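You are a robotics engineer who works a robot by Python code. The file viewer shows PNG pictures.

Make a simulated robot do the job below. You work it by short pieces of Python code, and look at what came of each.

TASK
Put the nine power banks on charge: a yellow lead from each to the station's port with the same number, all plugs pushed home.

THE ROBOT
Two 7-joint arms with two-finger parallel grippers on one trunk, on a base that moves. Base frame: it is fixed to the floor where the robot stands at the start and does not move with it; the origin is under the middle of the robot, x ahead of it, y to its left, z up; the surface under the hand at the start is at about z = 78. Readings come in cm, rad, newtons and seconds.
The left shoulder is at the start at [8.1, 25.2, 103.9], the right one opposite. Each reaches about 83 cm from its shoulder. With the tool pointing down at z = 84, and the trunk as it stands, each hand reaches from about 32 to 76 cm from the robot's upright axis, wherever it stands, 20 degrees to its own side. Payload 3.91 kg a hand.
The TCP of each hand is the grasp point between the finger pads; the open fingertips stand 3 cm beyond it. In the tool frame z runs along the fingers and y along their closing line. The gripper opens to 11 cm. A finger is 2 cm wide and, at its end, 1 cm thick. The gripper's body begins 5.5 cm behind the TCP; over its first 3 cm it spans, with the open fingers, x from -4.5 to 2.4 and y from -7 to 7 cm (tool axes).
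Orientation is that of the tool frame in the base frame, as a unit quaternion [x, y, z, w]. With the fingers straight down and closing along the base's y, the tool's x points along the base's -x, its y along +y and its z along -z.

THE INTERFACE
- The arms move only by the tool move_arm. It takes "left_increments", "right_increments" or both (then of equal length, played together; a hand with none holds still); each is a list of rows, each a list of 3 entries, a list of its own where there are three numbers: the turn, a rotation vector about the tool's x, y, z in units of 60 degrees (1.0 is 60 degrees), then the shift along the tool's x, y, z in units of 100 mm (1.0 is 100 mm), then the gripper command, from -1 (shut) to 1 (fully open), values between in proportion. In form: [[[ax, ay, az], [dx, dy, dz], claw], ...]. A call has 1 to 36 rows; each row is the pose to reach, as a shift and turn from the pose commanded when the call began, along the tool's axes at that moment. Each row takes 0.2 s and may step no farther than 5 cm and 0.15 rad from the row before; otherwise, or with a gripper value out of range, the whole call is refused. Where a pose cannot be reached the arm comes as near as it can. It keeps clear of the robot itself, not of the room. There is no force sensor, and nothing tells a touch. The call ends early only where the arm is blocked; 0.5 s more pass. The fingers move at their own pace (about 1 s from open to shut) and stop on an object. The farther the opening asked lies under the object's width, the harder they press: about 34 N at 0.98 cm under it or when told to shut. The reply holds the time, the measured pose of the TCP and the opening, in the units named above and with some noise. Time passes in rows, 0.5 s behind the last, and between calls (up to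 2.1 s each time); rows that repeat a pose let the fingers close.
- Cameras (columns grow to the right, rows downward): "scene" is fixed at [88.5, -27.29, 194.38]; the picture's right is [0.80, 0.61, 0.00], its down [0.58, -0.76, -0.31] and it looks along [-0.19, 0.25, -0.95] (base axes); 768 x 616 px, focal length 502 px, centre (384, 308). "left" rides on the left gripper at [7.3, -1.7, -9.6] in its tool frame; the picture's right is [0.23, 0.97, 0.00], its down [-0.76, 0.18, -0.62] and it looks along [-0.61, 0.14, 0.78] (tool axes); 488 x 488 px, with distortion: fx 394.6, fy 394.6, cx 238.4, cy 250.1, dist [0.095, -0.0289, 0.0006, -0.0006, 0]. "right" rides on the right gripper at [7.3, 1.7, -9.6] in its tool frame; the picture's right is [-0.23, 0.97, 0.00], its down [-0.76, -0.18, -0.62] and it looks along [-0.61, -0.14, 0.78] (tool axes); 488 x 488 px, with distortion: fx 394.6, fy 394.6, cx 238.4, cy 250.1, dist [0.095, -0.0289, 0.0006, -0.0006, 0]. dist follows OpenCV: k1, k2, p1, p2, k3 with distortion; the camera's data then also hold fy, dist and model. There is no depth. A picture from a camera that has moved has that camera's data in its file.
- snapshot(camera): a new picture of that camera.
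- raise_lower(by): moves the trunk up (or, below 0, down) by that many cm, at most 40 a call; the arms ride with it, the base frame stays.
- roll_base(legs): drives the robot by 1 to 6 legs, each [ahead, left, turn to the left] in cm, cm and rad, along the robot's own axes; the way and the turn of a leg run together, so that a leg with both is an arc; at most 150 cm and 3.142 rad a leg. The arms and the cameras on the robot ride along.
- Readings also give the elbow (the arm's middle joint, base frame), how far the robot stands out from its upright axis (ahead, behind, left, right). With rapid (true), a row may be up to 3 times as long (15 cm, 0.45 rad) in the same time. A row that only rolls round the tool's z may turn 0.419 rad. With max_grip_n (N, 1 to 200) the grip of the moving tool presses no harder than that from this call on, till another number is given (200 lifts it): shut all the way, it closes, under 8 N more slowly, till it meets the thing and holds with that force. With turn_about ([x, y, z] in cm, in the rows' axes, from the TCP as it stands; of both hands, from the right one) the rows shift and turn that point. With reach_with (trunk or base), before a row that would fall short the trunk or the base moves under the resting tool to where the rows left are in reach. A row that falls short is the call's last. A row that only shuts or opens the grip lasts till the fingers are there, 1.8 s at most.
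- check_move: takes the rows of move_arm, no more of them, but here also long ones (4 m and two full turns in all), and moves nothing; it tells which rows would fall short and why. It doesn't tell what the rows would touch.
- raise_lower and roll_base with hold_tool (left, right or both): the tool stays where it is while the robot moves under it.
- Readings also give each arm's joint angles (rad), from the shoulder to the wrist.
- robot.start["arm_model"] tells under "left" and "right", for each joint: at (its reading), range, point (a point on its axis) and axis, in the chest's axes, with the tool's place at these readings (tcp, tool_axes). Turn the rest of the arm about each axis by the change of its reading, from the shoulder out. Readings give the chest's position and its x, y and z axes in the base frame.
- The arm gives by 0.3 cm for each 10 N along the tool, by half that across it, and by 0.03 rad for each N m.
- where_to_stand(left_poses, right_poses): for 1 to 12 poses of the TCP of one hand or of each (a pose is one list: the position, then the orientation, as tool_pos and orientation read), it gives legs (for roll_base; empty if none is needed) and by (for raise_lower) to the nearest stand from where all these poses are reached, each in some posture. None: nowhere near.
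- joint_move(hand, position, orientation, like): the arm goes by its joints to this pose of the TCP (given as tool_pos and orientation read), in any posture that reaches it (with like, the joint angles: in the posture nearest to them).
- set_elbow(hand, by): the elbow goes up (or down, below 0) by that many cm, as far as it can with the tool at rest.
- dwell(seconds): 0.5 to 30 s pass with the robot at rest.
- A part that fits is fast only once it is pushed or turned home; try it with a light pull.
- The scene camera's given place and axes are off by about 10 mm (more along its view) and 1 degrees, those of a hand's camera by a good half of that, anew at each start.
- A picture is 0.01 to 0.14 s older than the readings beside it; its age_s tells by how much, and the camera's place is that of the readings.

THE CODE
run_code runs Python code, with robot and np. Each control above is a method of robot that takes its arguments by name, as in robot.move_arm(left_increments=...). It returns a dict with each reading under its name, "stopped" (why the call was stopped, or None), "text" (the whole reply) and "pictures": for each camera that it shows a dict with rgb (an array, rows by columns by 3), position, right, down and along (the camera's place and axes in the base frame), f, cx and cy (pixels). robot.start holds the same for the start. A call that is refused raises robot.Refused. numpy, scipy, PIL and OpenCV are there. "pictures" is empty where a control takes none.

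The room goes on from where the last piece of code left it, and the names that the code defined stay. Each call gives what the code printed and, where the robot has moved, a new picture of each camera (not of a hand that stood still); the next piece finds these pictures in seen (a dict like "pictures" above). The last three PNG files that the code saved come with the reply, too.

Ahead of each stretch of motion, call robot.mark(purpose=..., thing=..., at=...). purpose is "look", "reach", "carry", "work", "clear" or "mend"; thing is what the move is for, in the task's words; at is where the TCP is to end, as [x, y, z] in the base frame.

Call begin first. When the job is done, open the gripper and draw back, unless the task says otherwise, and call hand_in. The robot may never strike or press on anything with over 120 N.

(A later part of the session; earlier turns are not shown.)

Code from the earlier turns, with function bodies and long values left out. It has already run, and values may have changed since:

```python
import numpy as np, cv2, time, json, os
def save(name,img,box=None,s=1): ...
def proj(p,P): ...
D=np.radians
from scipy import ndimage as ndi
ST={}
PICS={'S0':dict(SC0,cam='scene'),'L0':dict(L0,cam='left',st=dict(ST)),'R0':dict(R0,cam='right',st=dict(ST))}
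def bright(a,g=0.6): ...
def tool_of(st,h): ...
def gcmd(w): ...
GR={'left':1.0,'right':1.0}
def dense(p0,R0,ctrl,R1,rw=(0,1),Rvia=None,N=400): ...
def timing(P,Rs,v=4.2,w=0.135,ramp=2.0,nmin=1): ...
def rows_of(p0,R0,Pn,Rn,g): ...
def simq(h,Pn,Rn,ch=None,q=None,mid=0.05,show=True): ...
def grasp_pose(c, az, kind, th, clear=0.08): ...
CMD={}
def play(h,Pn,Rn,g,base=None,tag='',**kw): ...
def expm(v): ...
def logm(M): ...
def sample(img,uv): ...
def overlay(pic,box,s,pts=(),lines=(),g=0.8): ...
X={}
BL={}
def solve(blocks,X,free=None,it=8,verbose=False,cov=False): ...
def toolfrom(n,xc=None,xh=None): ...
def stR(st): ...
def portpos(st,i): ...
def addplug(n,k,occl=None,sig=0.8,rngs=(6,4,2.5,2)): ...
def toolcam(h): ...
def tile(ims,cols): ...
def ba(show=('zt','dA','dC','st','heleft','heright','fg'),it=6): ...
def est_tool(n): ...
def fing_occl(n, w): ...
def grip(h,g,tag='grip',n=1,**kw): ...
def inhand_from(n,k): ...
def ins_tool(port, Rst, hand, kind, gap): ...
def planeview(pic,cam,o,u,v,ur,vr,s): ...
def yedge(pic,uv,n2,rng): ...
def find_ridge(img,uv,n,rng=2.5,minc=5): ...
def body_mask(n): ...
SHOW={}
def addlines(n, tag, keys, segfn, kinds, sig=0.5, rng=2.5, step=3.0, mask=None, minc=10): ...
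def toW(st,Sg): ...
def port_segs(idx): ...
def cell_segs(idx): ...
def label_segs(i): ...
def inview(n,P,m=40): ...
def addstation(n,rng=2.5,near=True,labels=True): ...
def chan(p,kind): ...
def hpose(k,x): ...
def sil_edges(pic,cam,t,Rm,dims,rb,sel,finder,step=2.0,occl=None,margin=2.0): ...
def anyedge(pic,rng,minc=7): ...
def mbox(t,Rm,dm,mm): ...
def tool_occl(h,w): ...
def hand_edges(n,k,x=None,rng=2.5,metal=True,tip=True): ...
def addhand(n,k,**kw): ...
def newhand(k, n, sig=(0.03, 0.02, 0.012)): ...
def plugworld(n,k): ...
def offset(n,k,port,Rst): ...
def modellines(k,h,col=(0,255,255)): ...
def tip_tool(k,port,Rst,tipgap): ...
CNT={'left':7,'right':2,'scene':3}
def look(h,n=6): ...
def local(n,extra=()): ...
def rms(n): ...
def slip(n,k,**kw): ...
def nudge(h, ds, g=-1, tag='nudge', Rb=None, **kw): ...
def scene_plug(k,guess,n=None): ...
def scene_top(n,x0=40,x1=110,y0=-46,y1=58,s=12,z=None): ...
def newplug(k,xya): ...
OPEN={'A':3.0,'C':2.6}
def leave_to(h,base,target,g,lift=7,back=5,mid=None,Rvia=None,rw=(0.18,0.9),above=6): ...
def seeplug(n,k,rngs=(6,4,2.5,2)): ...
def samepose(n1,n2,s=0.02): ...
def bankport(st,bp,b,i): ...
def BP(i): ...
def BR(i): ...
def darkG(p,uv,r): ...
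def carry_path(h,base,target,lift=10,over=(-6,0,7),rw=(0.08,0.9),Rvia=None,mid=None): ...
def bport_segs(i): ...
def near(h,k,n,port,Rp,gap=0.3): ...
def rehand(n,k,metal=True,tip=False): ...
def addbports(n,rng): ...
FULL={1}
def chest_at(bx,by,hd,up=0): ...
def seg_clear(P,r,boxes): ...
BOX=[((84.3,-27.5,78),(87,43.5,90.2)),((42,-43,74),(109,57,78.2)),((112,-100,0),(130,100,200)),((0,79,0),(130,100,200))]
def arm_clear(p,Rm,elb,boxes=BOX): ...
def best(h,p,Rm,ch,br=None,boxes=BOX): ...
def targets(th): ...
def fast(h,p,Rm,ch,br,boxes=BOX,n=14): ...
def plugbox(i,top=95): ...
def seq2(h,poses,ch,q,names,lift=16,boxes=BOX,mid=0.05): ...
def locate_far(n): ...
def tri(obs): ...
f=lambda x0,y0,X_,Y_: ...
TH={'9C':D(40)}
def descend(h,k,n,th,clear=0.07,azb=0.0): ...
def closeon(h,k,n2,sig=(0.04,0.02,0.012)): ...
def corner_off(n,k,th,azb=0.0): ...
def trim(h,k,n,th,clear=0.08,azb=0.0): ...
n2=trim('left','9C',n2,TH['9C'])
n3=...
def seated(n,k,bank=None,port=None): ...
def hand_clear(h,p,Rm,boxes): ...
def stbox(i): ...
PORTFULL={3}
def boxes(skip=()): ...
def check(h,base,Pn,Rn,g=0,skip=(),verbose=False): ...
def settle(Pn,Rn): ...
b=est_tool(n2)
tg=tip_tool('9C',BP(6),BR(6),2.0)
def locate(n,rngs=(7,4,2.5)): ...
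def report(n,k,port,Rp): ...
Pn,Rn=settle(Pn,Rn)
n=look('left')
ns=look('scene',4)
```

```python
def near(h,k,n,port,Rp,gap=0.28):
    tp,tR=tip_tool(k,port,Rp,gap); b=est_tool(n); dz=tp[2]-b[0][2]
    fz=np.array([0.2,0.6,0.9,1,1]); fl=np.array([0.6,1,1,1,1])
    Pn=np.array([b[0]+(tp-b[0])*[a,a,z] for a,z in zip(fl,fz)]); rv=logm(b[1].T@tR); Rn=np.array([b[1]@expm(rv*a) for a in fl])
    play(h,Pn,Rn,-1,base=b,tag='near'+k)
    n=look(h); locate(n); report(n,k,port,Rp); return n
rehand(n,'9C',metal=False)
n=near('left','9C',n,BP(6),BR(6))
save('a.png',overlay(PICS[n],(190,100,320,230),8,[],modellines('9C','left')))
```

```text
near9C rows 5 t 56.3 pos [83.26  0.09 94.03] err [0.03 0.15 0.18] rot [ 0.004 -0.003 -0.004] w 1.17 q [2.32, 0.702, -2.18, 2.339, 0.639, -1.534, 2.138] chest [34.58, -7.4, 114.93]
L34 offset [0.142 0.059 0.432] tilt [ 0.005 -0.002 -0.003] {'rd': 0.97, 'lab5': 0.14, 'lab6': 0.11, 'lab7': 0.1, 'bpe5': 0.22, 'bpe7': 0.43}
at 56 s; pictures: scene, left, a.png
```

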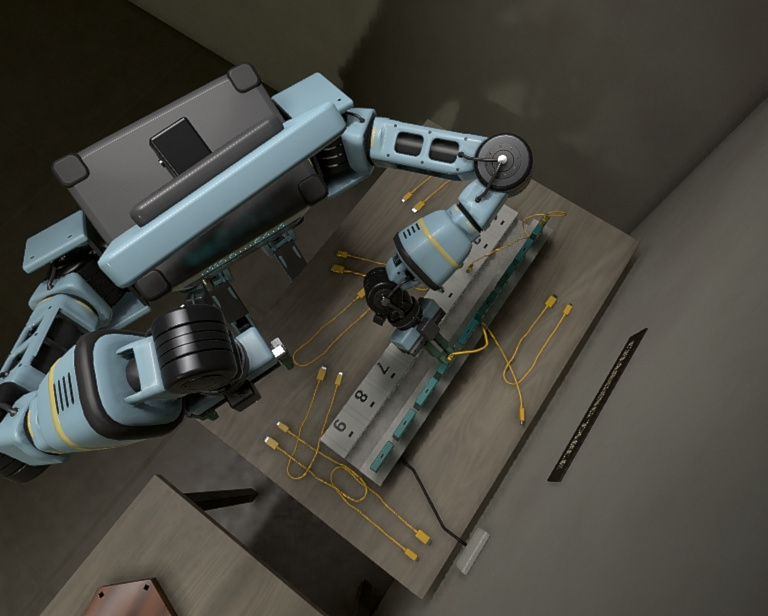

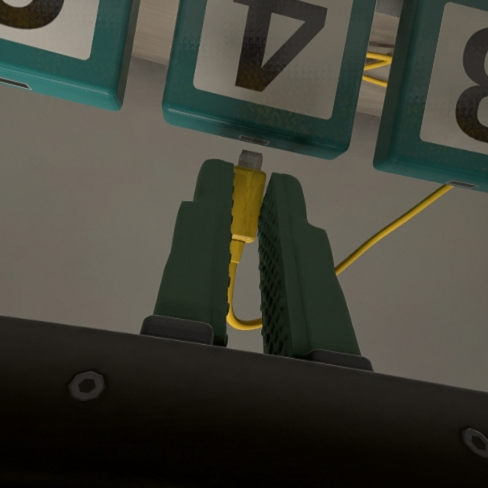

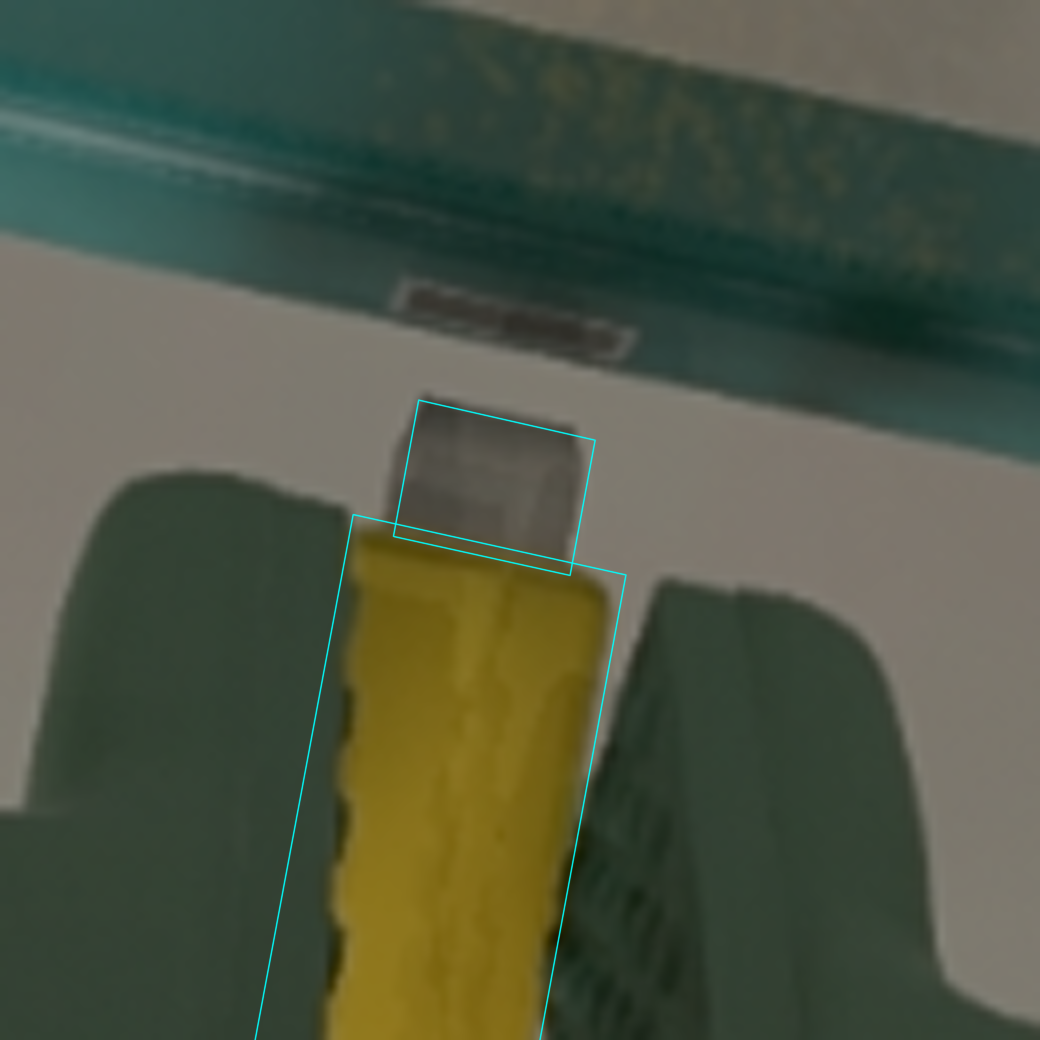

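```python
rehand(n,'9C',metal=True,tip=True); print(X['h9C']); o,_=report(n,'9C',BP(6),BR(6))
def enter(h,k,n,port,Rp,depth=0.35,gain=1.0):
    o,_=offset(n,k,port,Rp); d=Rp@np.array([-o[0],-o[1],0])*gain; z=o[2]
    nudge(h,[d+[0,0,-0.3*z],d+[0,0,-0.75*z],d+[0,0,-z-depth*0.5],d+[0,0,-z-depth],d+[0,0,-z-depth]],tag='enter'+k)
    n=look(h); locate(n); report(n,k,port,Rp); print('slip',slip(n,k,metal=False))
    save('a.png',overlay(PICS[n],(190,100,320,230) if h=='left' else (170,100,300,230),6,[],modellines(k,h))); return n
FULL.add(6)
robot.mark(purpose='work',thing='push the small plug home in power bank 4',at=[float(v) for v in tip_tool('9C',BP(6),BR(6),-0.62)[0]])
n=enter('left','9C',n,BP(6),BR(6))
```

```text
[ 0.011  0.02  -0.021  0.    -0.005  0.001]
L34 offset [0.13  0.034 0.429] tilt [ 0.003  0.003 -0.004] {'rd': 0.97, 'lab5': 0.14, 'lab6': 0.11, 'lab7': 0.1, 'bpe5': 0.22, 'bpe7': 0.43, 'hand': 0.43}
enter9C rows 5 t 57.4 pos [83.14  0.03 93.41] err [0.04 0.13 0.34] rot [ 0.005 -0.005  0.001] w 1.17 q [2.299, 0.695, -2.185, 2.337, 0.614, -1.545, 2.154] chest [34.54, -7.39, 114.94]
L35 offset [-0.044 -0.013 -0.137] tilt [ 0.001 -0.003  0.   ] {'rd': 0.69, 'lab5': 0.27, 'lab6': 0.34, 'lab7': 0.25, 'bpe5': 0.26, 'bpe7': 0.18}
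slip [-0.013 -0.     0.003  0.     0.    -0.005]
at 57 s; pictures: scene, left, a.png
```

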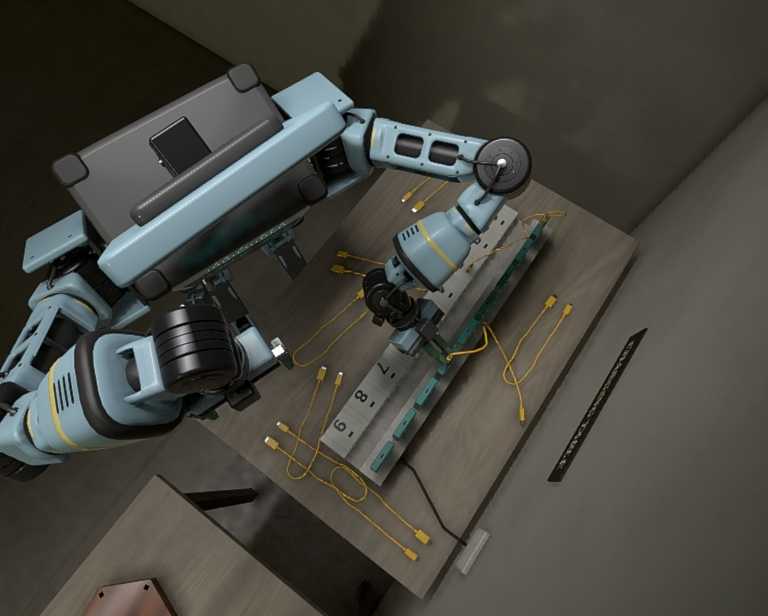

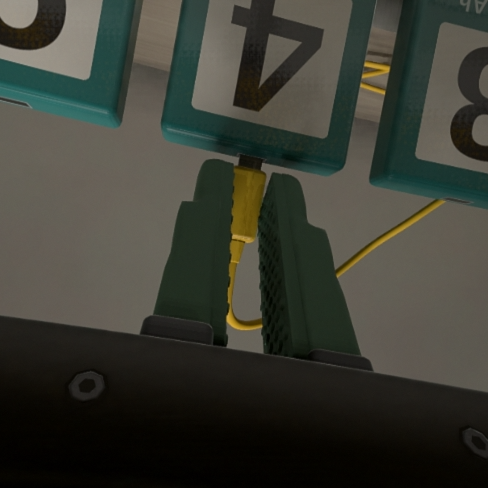

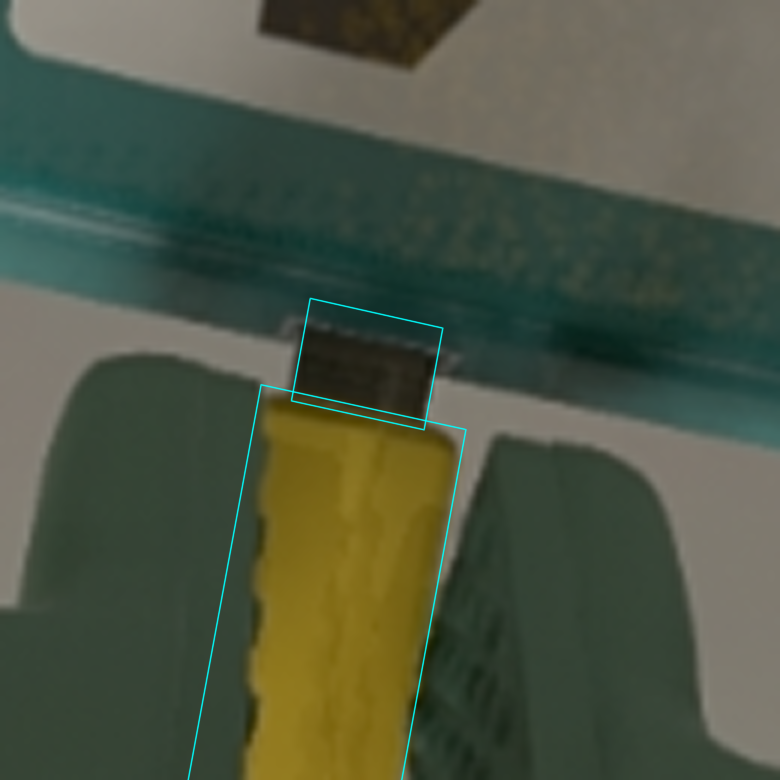

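```python
HOME={'A':-0.79,'C':-0.63}; PRESS={'A':-1.8,'C':-1.45}
def press(h,k,n,port,Rp,cmd=-0.35,pull=0.12,lat=(0,0)):
    kind=k[1]; dn=PRESS[kind]-cmd; up=HOME[kind]+pull-cmd; l=Rp@np.array([lat[0],lat[1],0])
    zs=[dn*0.35,dn*0.7,dn,dn,(dn+up)/2,up,up]
    nudge(h,[l+[0,0,z] for z in zs],tag='press'+k)
    n=look(h); locate(n); o,_=report(n,k,port,Rp); s=slip(n,k,metal=False); print('slip',s,'depth %.2f of %.2f'%(-o[2]+s[0],-HOME[kind]))
    save('a.png',overlay(PICS[n],(190,100,320,230) if h=='left' else (170,100,300,230),6,[],modellines(k,h))); return n
n=press('left','9C',n,BP(6),BR(6))
ns=look('scene',6); save('b.png',scene_top(ns,88,112,-8,38,28))
```

```text
press9C rows 7 t 58.9 pos [83.24 -0.08 92.91] err [0.14 0.02 0.  ] rot [ 0.003 -0.001  0.   ] w 1.17 q [2.286, 0.7, -2.18, 2.332, 0.611, -1.541, 2.149] chest [34.61, -7.41, 114.91]
L36 offset [-0.004 -0.01  -0.616] tilt [ 0.     0.004 -0.003] {'rd': 0.6, 'lab5': 0.35, 'lab6': 0.64, 'lab7': 0.23, 'bpe5': 0.31, 'bpe7': 0.26}
slip [-0.096 -0.    -0.003 -0.    -0.     0.008] depth 0.52 of 0.63
at 59 s; pictures: scene, left, a.png, b.png
```

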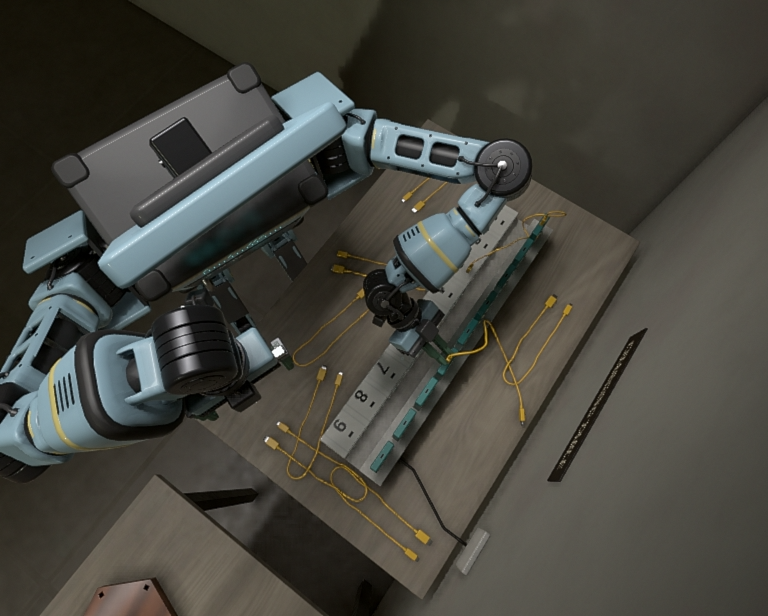

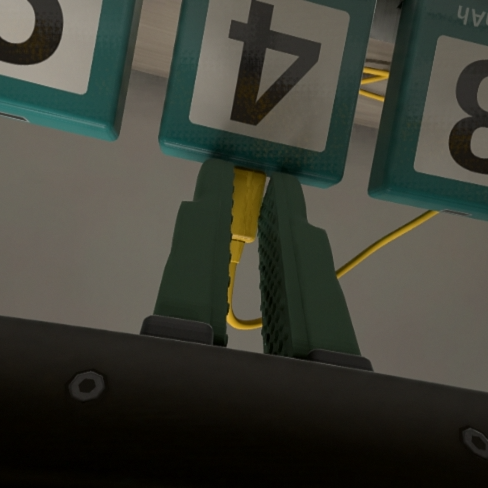

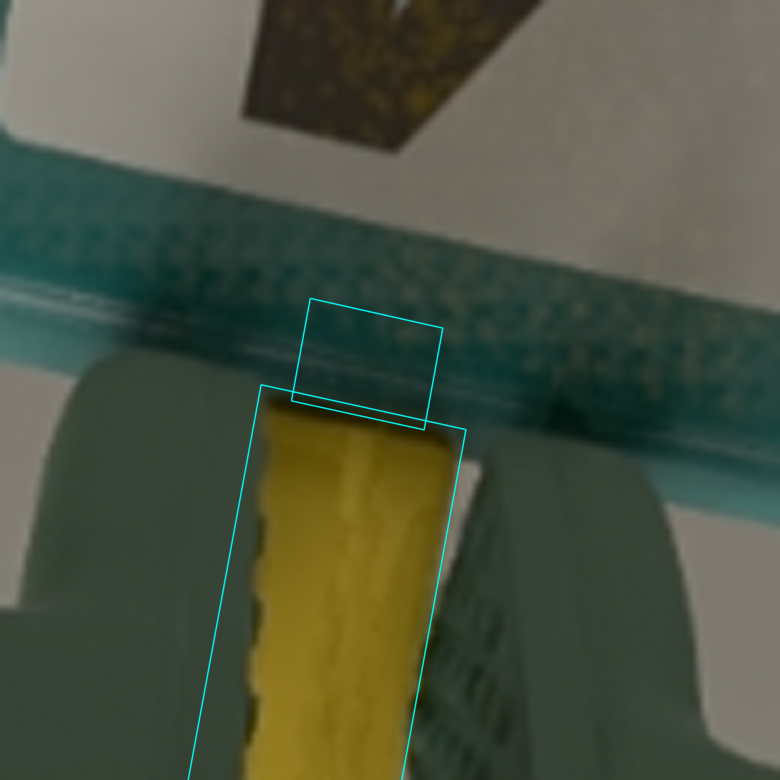

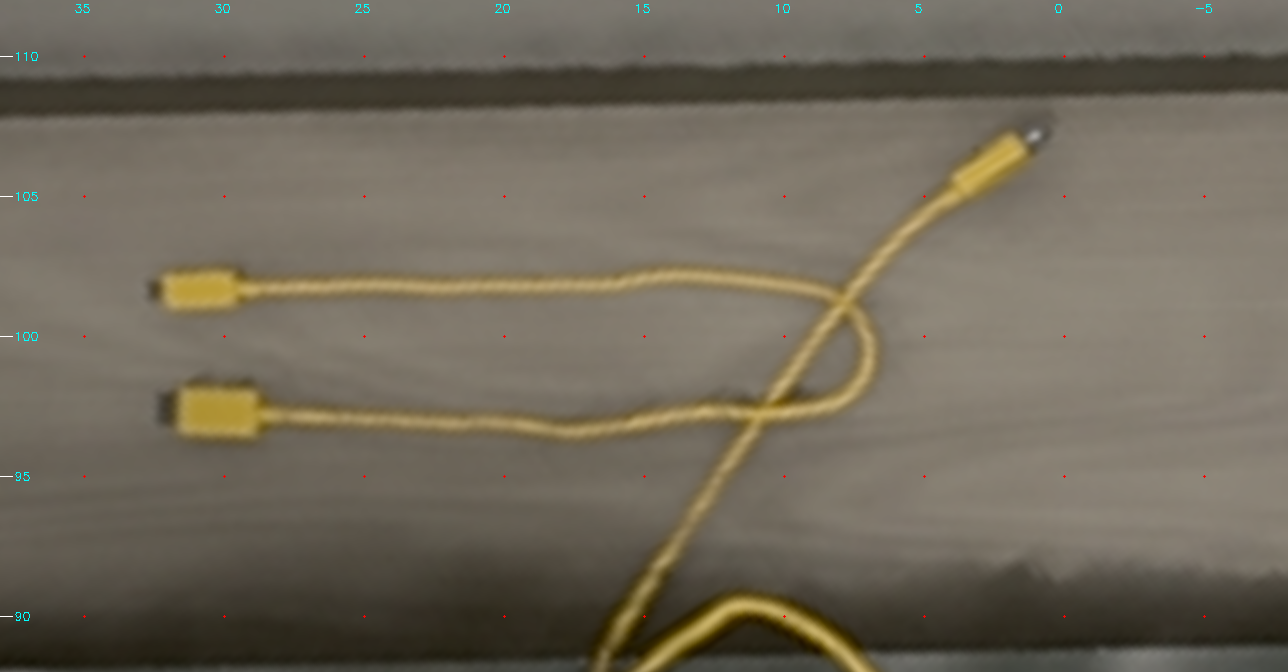

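```python
def rear_shift(n0,n1,k):
    # shift (cm along the plug) of the plug's rear end and sleeve between two pictures
    h=PICS[n0]['cam']; c=toolcam(h); t,Rm=hpose(k,X['h'+k]); dm=X['d'+k[1]]; s=np.arange(-dm[0]/2-1.4,-dm[0]/2+0.7,0.01); sg=-1 if h=='left' else 1
    def prof(n):
        return np.mean([sample(chan(PICS[n],'y'),proj(c,t+s[:,None]*Rm[:,0]+y*Rm[:,1]+0.2*Rm[:,2])) for y in np.arange(0,0.5,0.05)*sg],0)
    a,b_=[np.gradient(ndi.gaussian_filter1d(prof(n),3)) for n in(n0,n1)]
    cc=[np.dot(a[30:-30],np.roll(b_,-j)[30:-30])/np.linalg.norm(a[30:-30])/np.linalg.norm(np.roll(b_,-j)[30:-30]) for j in range(-29,30)]
    return round((np.argmax(cc)-29)*0.01,2),round(max(cc),2)
print(rear_shift('L34',n,'9C'),rear_shift('L17','L25','2C'),rear_shift('L7','L12','2A'))
seated(n,'9C',bank=6)
save('a.png',tile([overlay(PICS[q],(215,150,285,280),6) for q in('L34',n)],2))
newplug('8A',[97.3,30.1,D(88)]); newplug('8C',[101.65,30.9,D(90)])
TH['8C']=D(40); AZB={'8C':D(-6)}
pg,Rg=grasp_pose(X['p8C'][:2],X['p8C'][2]+AZB['8C'],'C',TH['8C'],0.08)
b=CMD['left']; tg=(np.array([99.5,8,99.]),Rg); c1=b[0]-7*b[1][:,2]
Pn,Rn=timing(*dense(b[0],b[1],[c1,c1+[-1,0,13],[88,2,112],[99,5,108],tg[0]],tg[1],rw=(0.12,0.9)))
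Pn=np.vstack([b[0],Pn]); Rn=np.concatenate([b[1][None],Rn]); print(Pn.round(1)); ok=check('left',b,Pn,Rn,skip=[('B',6)])
```

```text
(np.float64(0.0), np.float64(1.0)) (np.float64(0.0), np.float64(1.0)) (np.float64(-0.01), np.float64(0.91))
[[ 83.1  -0.1  92.9]
 [ 82.4  -0.1  93.6]
 [ 80.8  -0.1  96.1]
 [ 80.   -0.   99. ]
 [ 80.    0.1 101. ]
 [ 80.3   0.2 102.7]
 [ 80.8   0.4 104. ]
 [ 81.5   0.7 105.2]
 [ 82.4   0.9 106.1]
 [ 83.4   1.2 106.9]
 [ 84.5   1.5 107.5]
 [ 85.8   1.8 107.9]
 [ 87.1   2.2 108.2]
 [ 88.5   2.6 108.3]
 [ 90.    3.  108.2]
 [ 91.5   3.5 107.9]
 [ 93.2   4.1 107.3]
 [ 94.9   4.7 106.4]
 [ 96.7   5.5 105.1]
 [ 98.5   6.7 102.6]
 [ 99.4   7.7  99.9]
 [ 99.5   8.   99. ]]
rows 22 sim err 0.00 margins [0.42 0.81 0.4  0.07 1.21 0.11 0.86] end q [ 2.28  0.42 -2.09  1.1   1.48 -1.82 -0.79] elbow [ 77.  17. 120.]
 clear arm 6.0 (row 21) hand 3.9 (row 21) tips [-1, 0, 2, 5, 6, 8, 9, 10, 11, 12, 12, 13, 13, 14, 14, 14, 15, 14, 12, 10, 9, 9]
  every row is in reach
at 59 s; pictures: scene, a.png
```

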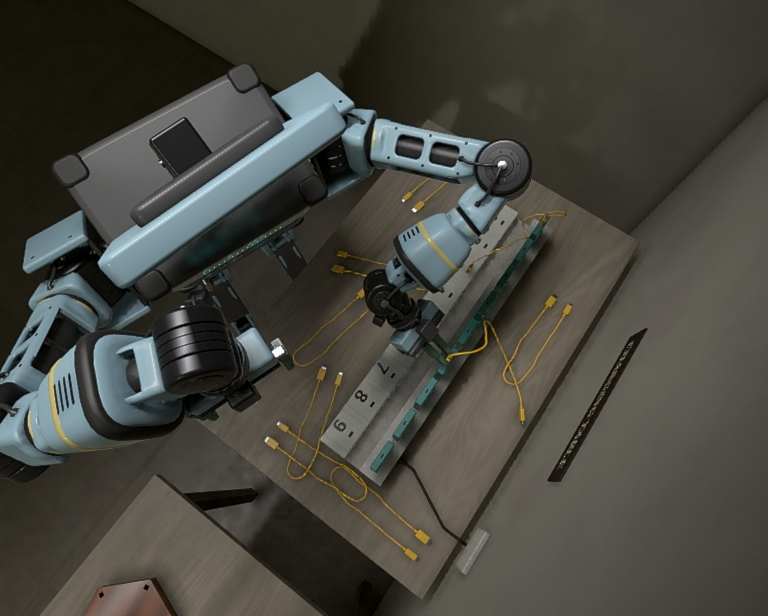

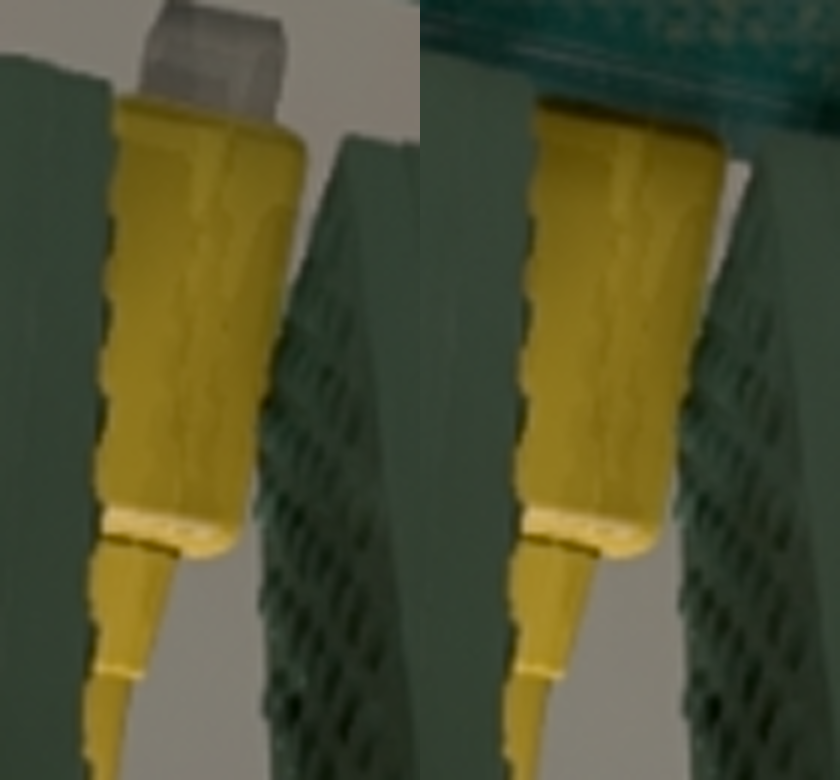

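```python
robot.mark(purpose='reach',thing='small plug of the second lead behind the rack',at=[float(v) for v in pg])
r=play('left',Pn,Rn,gcmd(OPEN['C']),base=b,tag='over')
n=look('left'); print(ST['left_elbow'])
save('a.png',bright(PICS[n]['rgb'],.8),(60,60,420,360),3.6)
```

```text
over rows 22 t 64.0 pos [99.53  7.79 99.12] err [ 0.03 -0.21  0.12] rot [0.    0.003 0.002] w 2.56 q [2.314, 0.389, -2.192, 1.084, 1.562, -1.765, -0.798] chest [34.49, -7.31, 115.03]
[76.67, 16.26, 121.57]
at 64 s; pictures: scene, left, a.png
```

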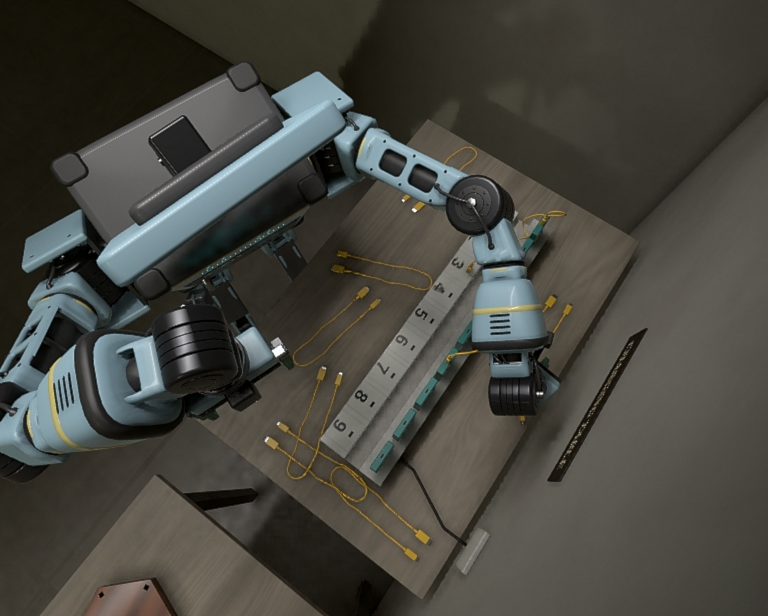

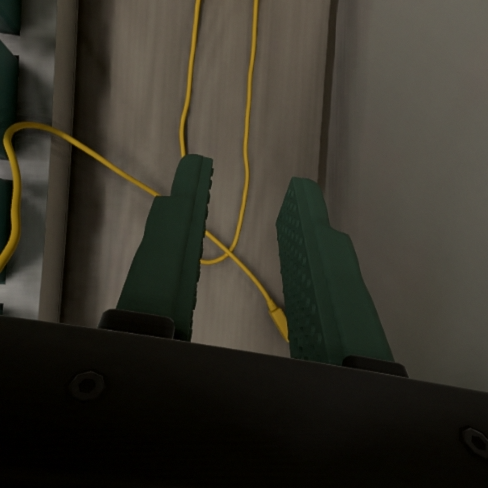

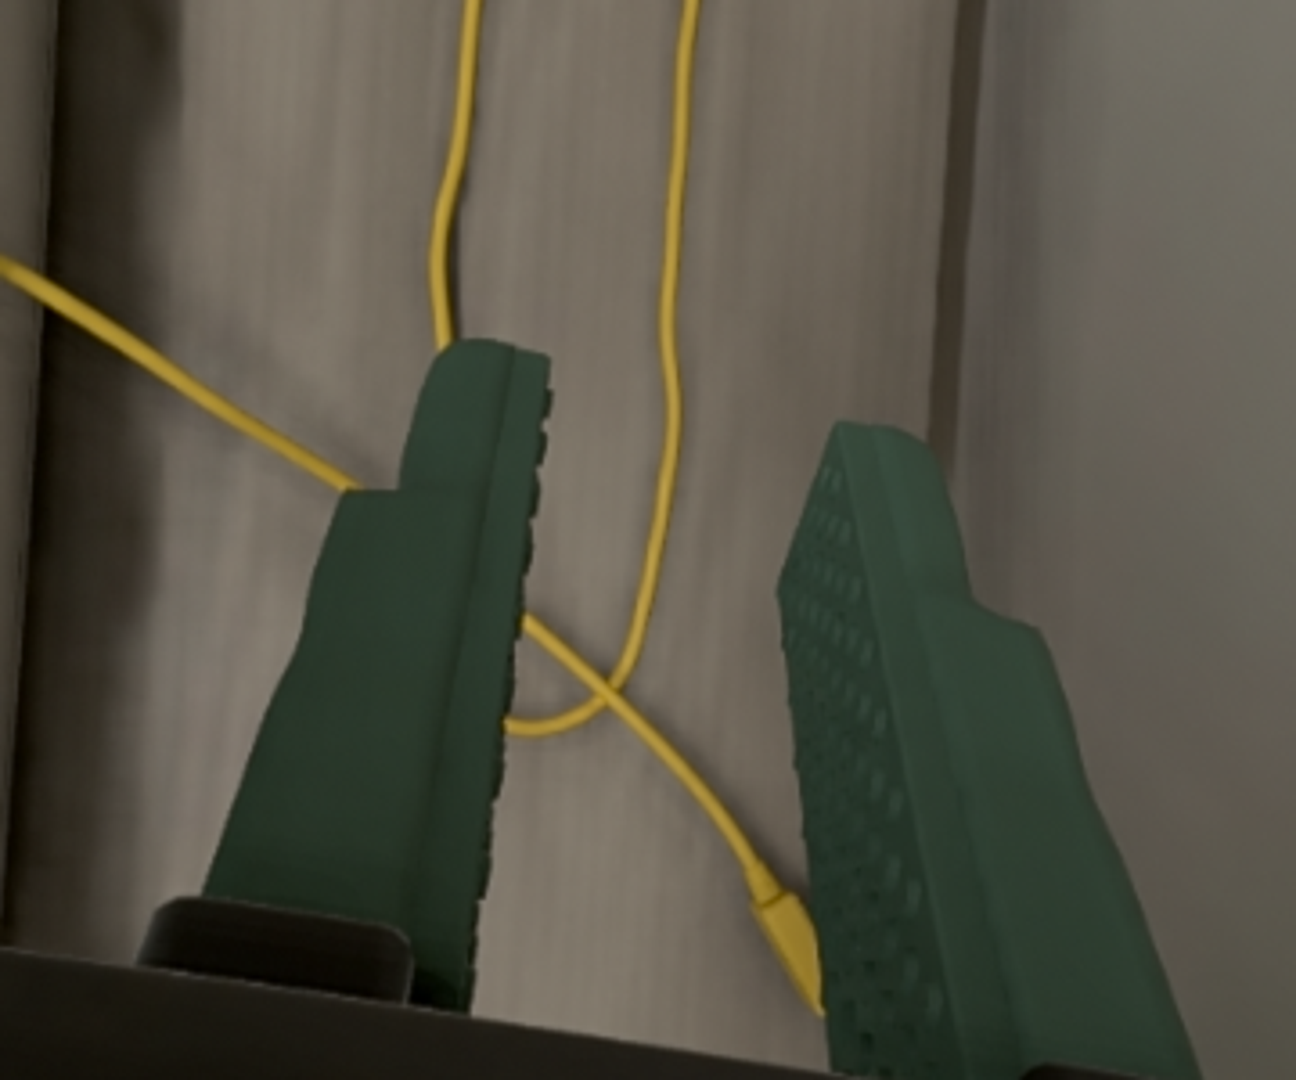

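```python
for key in [q for q in BL if q[1]==n]: del BL[key]
b=tool_of(ST,'left'); tg=(pg+[0,0,3],Rg)
Pn,Rn=settle(*timing(*dense(b[0],b[1],[b[0]+[1,12,-2],tg[0]+[0,0,6],tg[0]],Rg)))
o=simq('left',np.vstack([Pn,pg]),list(Rn)+[Rg],show=False,mid=0.02); print('at grasp',arm_clear(pg,Rg,o[-1][3][3],boxes()),hand_clear('left',pg,Rg,boxes()),o[-1][0])
if check('left',b,Pn,Rn):
    r=play('left',Pn,Rn,GR['left'],base=b,tag='pre8C'); n=look('left'); seeplug(n,'8C'); print(ST['left_elbow'])
```

```text
at grasp 3.9877385807932484 1.9268494228255548 [ 1.96   0.736 -2.142  0.991  1.246 -1.387 -0.941]
rows 10 sim err 0.00 margins [0.65 0.81 0.34 1.02 1.32 0.25 2.06] end q [ 2.04  0.77 -2.16  1.06  1.25 -1.43 -0.95] elbow [ 75.  28. 113.]
 clear arm 4.0 (row 8) hand 1.9 (row 8) tips [9, 9, 9, 8, 8, 8, 6, 3, 2, 2]
  every row is in reach
pre8C rows 10 t 66.3 pos [101.75  29.65  84.14] err [ 0.26  0.28 -0.09] rot [ 0.003 -0.004 -0.005] w 2.56 q [2.021, 0.778, -2.126, 1.054, 1.223, -1.44, -0.956] chest [34.66, -7.22, 114.95]
L38 8C [101.781  30.813] az 92.2 57 {'rd': 0.4, 'plug': 0.46}
[75.22, 28.66, 112.12]
at 66 s; pictures: scene, left
```

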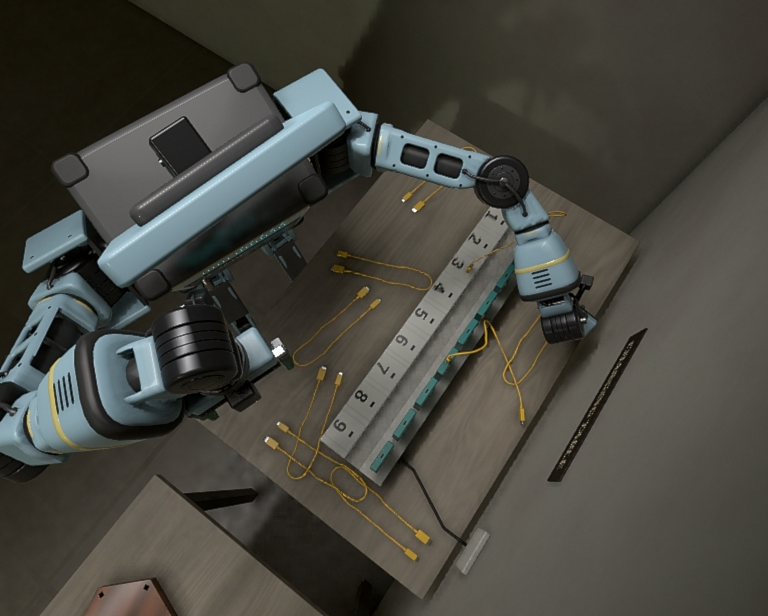

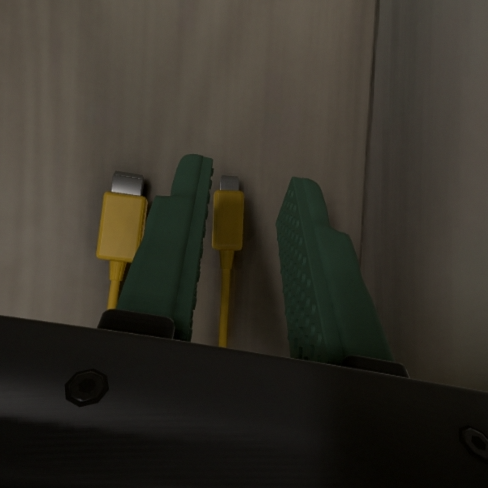

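```python
def closeon(h,k,n2,sig=(0.05,0.02,0.012)):
    grip(h,-1,'shut'+k); n3=look(h); del BL['rd',n3]; newhand(k,n2,sig)
    fr={'c'+n2,'p'+k,'h'+k}
    for rng in(6,3,2):
        addhand(n3,k,rng=rng); solve([q for q in BL.values() if fr&set(q[0])],X,free=fr)
    print('in hand',X['h'+k],hpose(k,X['h'+k])[0],rms(n3))
    box=(205,115,295,265) if h=='left' else (185,115,275,265)
    save('a.png',tile([overlay(PICS[n2],box,5,[(SHOW['plug',n2],(255,0,0))]),overlay(PICS[n3],box,5,[(SHOW['hand',n3],(255,0,0))],modellines(k,h))],2)); return n3
def pick(h,k,n,th,azb=0.0,clear=0.1):
    n2=descend(h,k,n,th,clear,azb); e=corner_off(n2,k,th,azb)
    if e[2]>0.27 or abs(e[0])>0.25 or abs(e[1])>0.35: n2=trim(h,k,n2,th,0.13,azb); e=corner_off(n2,k,th,azb)
    if e[2]<0.3 and abs(e[0])<0.3: closeon(h,k,n2)
    return n2
n2=pick('left','8C',n,TH['8C'],D(-4))
```

```text
down8C rows 6 t 67.8 pos [101.62  29.38  81.42] err [-0.11  0.11  0.17] rot [-0.001 -0.002 -0.   ] w 2.56 q [1.937, 0.714, -2.098, 0.923, 1.262, -1.433, -0.934] chest [34.67, -7.22, 114.95]
L39 8C [101.779  30.811] az 92.2 72 {'rd': 1.1, 'plug': 0.31}
corner off (along, across, up) [0.008 0.004 0.238] rot [ 0.    -0.001 -0.001] elbow [75.67, 26.68, 109.91]
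shut8C t 68.4 w 1.18 [101.67, 29.36, 81.49]
raw in-hand [-0.641  0.004  3.158] [0.001 0.    0.071]
in hand [ 0.068  0.068 -0.    -0.002 -0.004  0.007] [-0.589 -0.068  3.202] {'hand': 0.56}
at 68 s; pictures: scene, left, a.png
```

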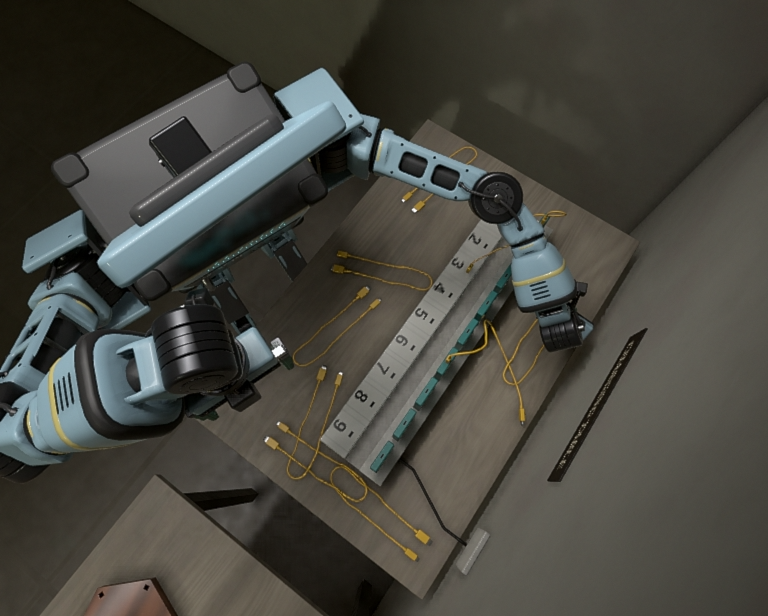

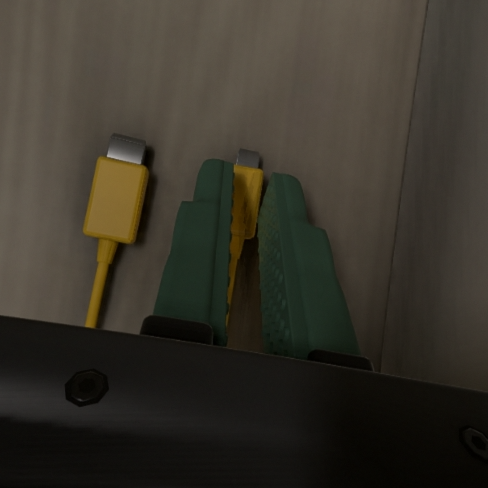

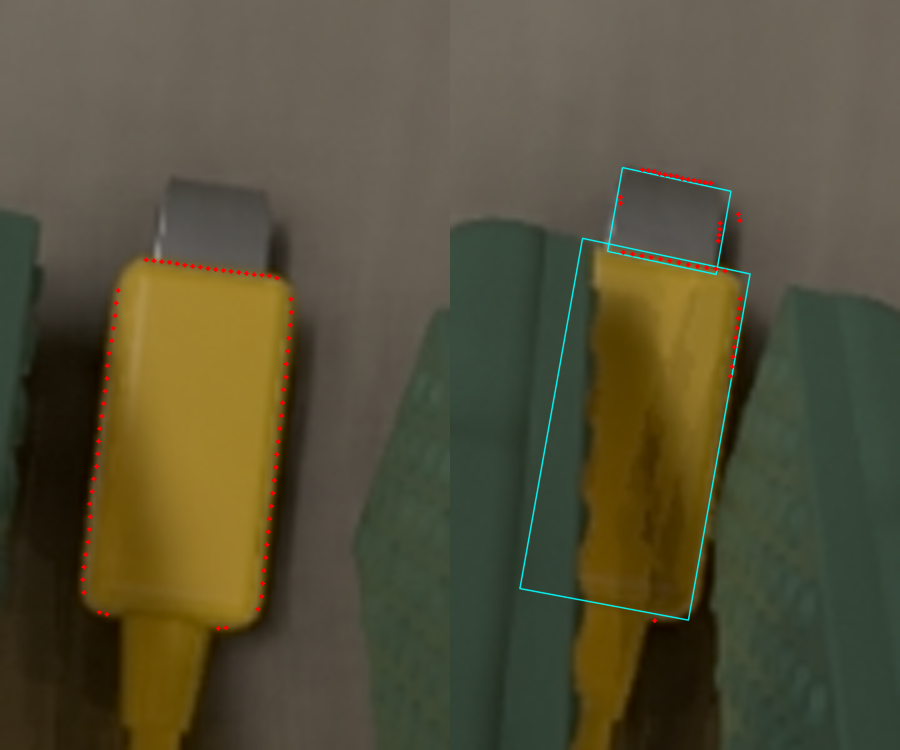

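```python
def carry(h,k,n2,port,Rp,gap=2.0,label='',go=True,**kw):
    b=est_tool(n2); tg=tip_tool(k,port,Rp,gap)
    Pn,Rn=settle(*carry_path(h,b,tg,**kw)); ok=check(h,b,Pn,Rn,-1)
    if not go: print(Pn.round(1))
    if not(ok and go): print('not moved'); return None
    robot.mark(purpose='carry',thing=label,at=[float(v) for v in tg[0]-[0,0,gap+0.7]])
    play(h,Pn,Rn,-1,base=b,tag='carry'+k)
    n=look(h); ns=look('scene',4); print(locate(n)); print('slip',slip(n,k,metal=False)); report(n,k,port,Rp)
    save('a.png',overlay(PICS[n],(100,40,400,340),3.5,[(v,(255,0,0)) for q,v in SHOW.items() if q[1]==n and q[0]!='hand'],modellines(k,h)))
    return n
n=carry('left','8C',n2,BP(2),BR(2),label='small plug to power bank 1',lift=25,over=(5,-2,9),rw=(0.15,0.9))
ns='S%d'%(CNT['scene']-1); save('b.png',scene_top(ns,80,112,-8,46,24))
```

```text
rows 23 sim err 0.00 margins [0.61 0.54 0.48 0.1  1.56 0.25 1.97] end q [ 2.18  2.02 -1.92  2.4   0.64 -0.9   1.03] elbow [ 43.  49. 111.]
 clear arm 2.9 (row 0) hand 1.6 (row 0) tips [1, 4, 8, 9, 10, 10, 10, 10, 9, 9, 8, 8, 7, 7, 6, 6, 5, 5, 4, 3, 2, 1, 1]
  every row is in reach
carry8C rows 23 t 73.4 pos [82.29 31.85 95.79] err [ 0.04 -0.11  0.13] rot [-0.001  0.005 -0.002] w 1.18 q [2.506, 2.086, -2.107, 2.403, 0.707, -1.025, 0.855] chest [34.63, -7.34, 114.79]
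([27, 39], [7, 31])
slip [-0.014  0.008 -0.001 -0.    -0.     0.003]
L41 offset [ 0.061 -0.16   2.157] tilt [0.    0.006 0.   ] {'rd': 1.11, 'lab1': 0.32, 'lab2': 0.13, 'bpe2': 0.35, 'bpe3': 0.06}
at 73 s; pictures: scene, left, a.png, b.png
```

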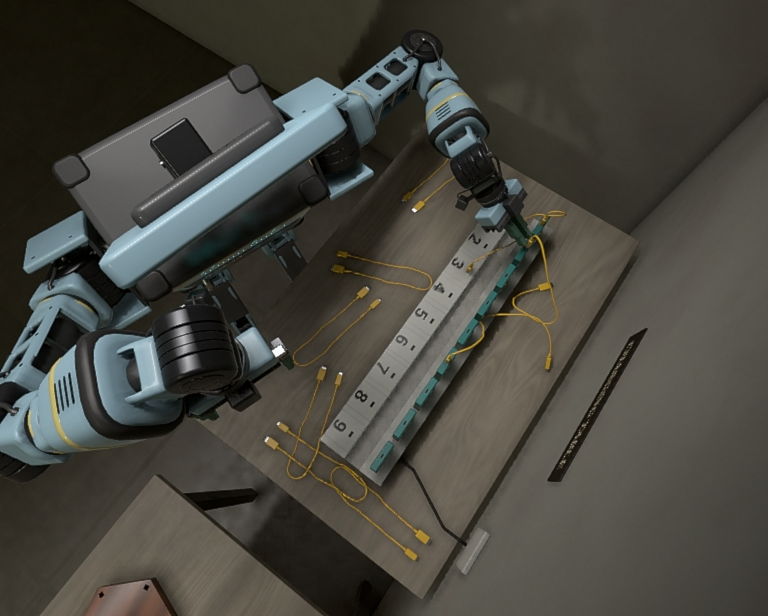

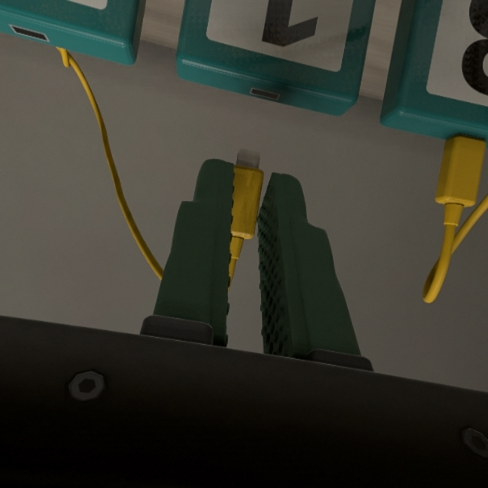

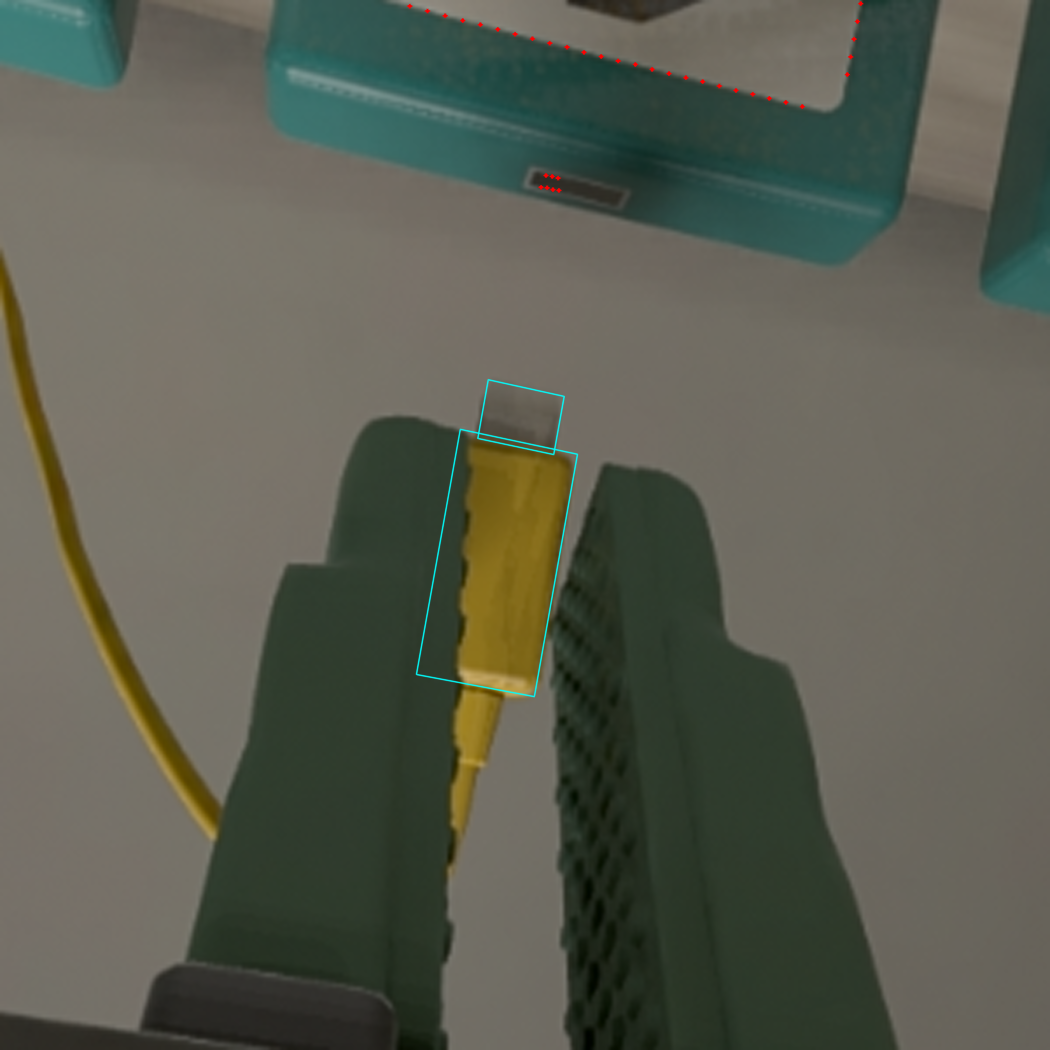

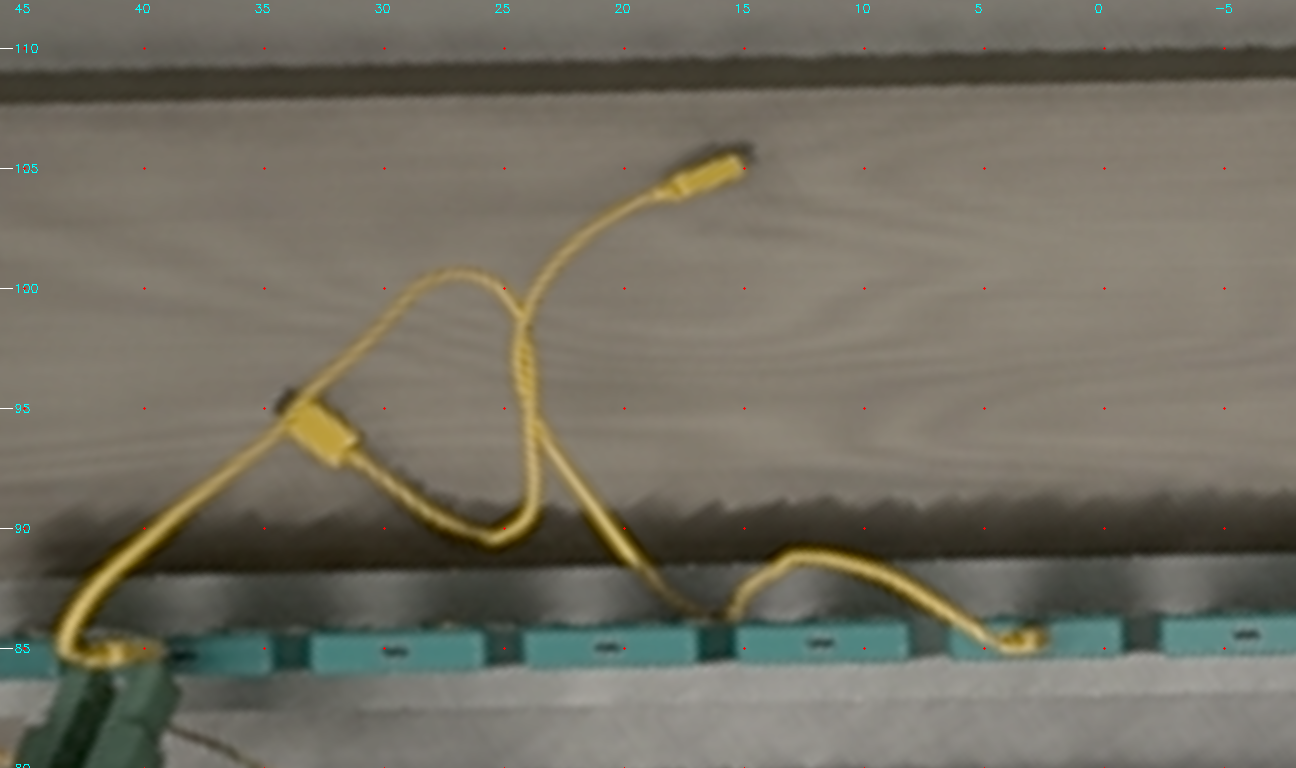

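```python
rehand(n,'8C',metal=True,tip=False); print(X['h8C'])
n=near('left','8C',n,BP(2),BR(2)); nref=n
rehand(n,'8C',metal=True,tip=False); print(X['h8C']); report(n,'8C',BP(2),BR(2))
save('b.png',overlay(PICS[n],(190,100,320,230),6,[(SHOW['hand',n],(255,0,0))],modellines('8C','left')))
FULL.add(2)
robot.mark(purpose='work',thing='push the small plug home in power bank 1',at=[float(v) for v in tip_tool('8C',BP(2),BR(2),-0.62)[0]])
n=enter('left','8C',n,BP(2),BR(2))
```

```text
[ 0.053  0.064 -0.003 -0.001  0.002  0.014]
near8C rows 5 t 74.5 pos [82.32 32.18 93.83] err [ 0.06  0.24 -0.11] rot [ 0.002 -0.005 -0.   ] w 1.18 q [2.532, 2.107, -2.215, 2.379, 0.62, -0.976, 0.864] chest [34.5, -7.38, 115.18]
L42 offset [0.083 0.129 0.266] tilt [ 0.001 -0.005 -0.001] {'rd': 0.66, 'lab1': 0.15, 'lab2': 0.14, 'lab3': 0.13, 'bpe3': 0.19}
[ 0.044  0.064 -0.004 -0.001  0.002  0.012]
L42 offset [0.084 0.131 0.274] tilt [ 0.002 -0.005 -0.001] {'rd': 0.66, 'lab1': 0.15, 'lab2': 0.14, 'lab3': 0.13, 'bpe3': 0.19, 'hand': 0.31}
enter8C rows 5 t 75.6 pos [82.07 32.08 93.49] err [-0.11  0.27  0.17] rot [ 0.003 -0.013 -0.002] w 1.18 q [2.531, 2.114, -2.231, 2.384, 0.59, -0.965, 0.878] chest [34.47, -7.39, 115.19]
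L43 offset [-0.104  0.046 -0.004] tilt [ 0.005 -0.015 -0.002] {'rd': 0.7, 'lab1': 0.15, 'lab2': 0.14, 'lab3': 0.16, 'bpe3': 0.17}
slip [ 0.02   0.002 -0.002  0.    -0.    -0.001]
at 76 s; pictures: scene, left, b.png, a.png
```

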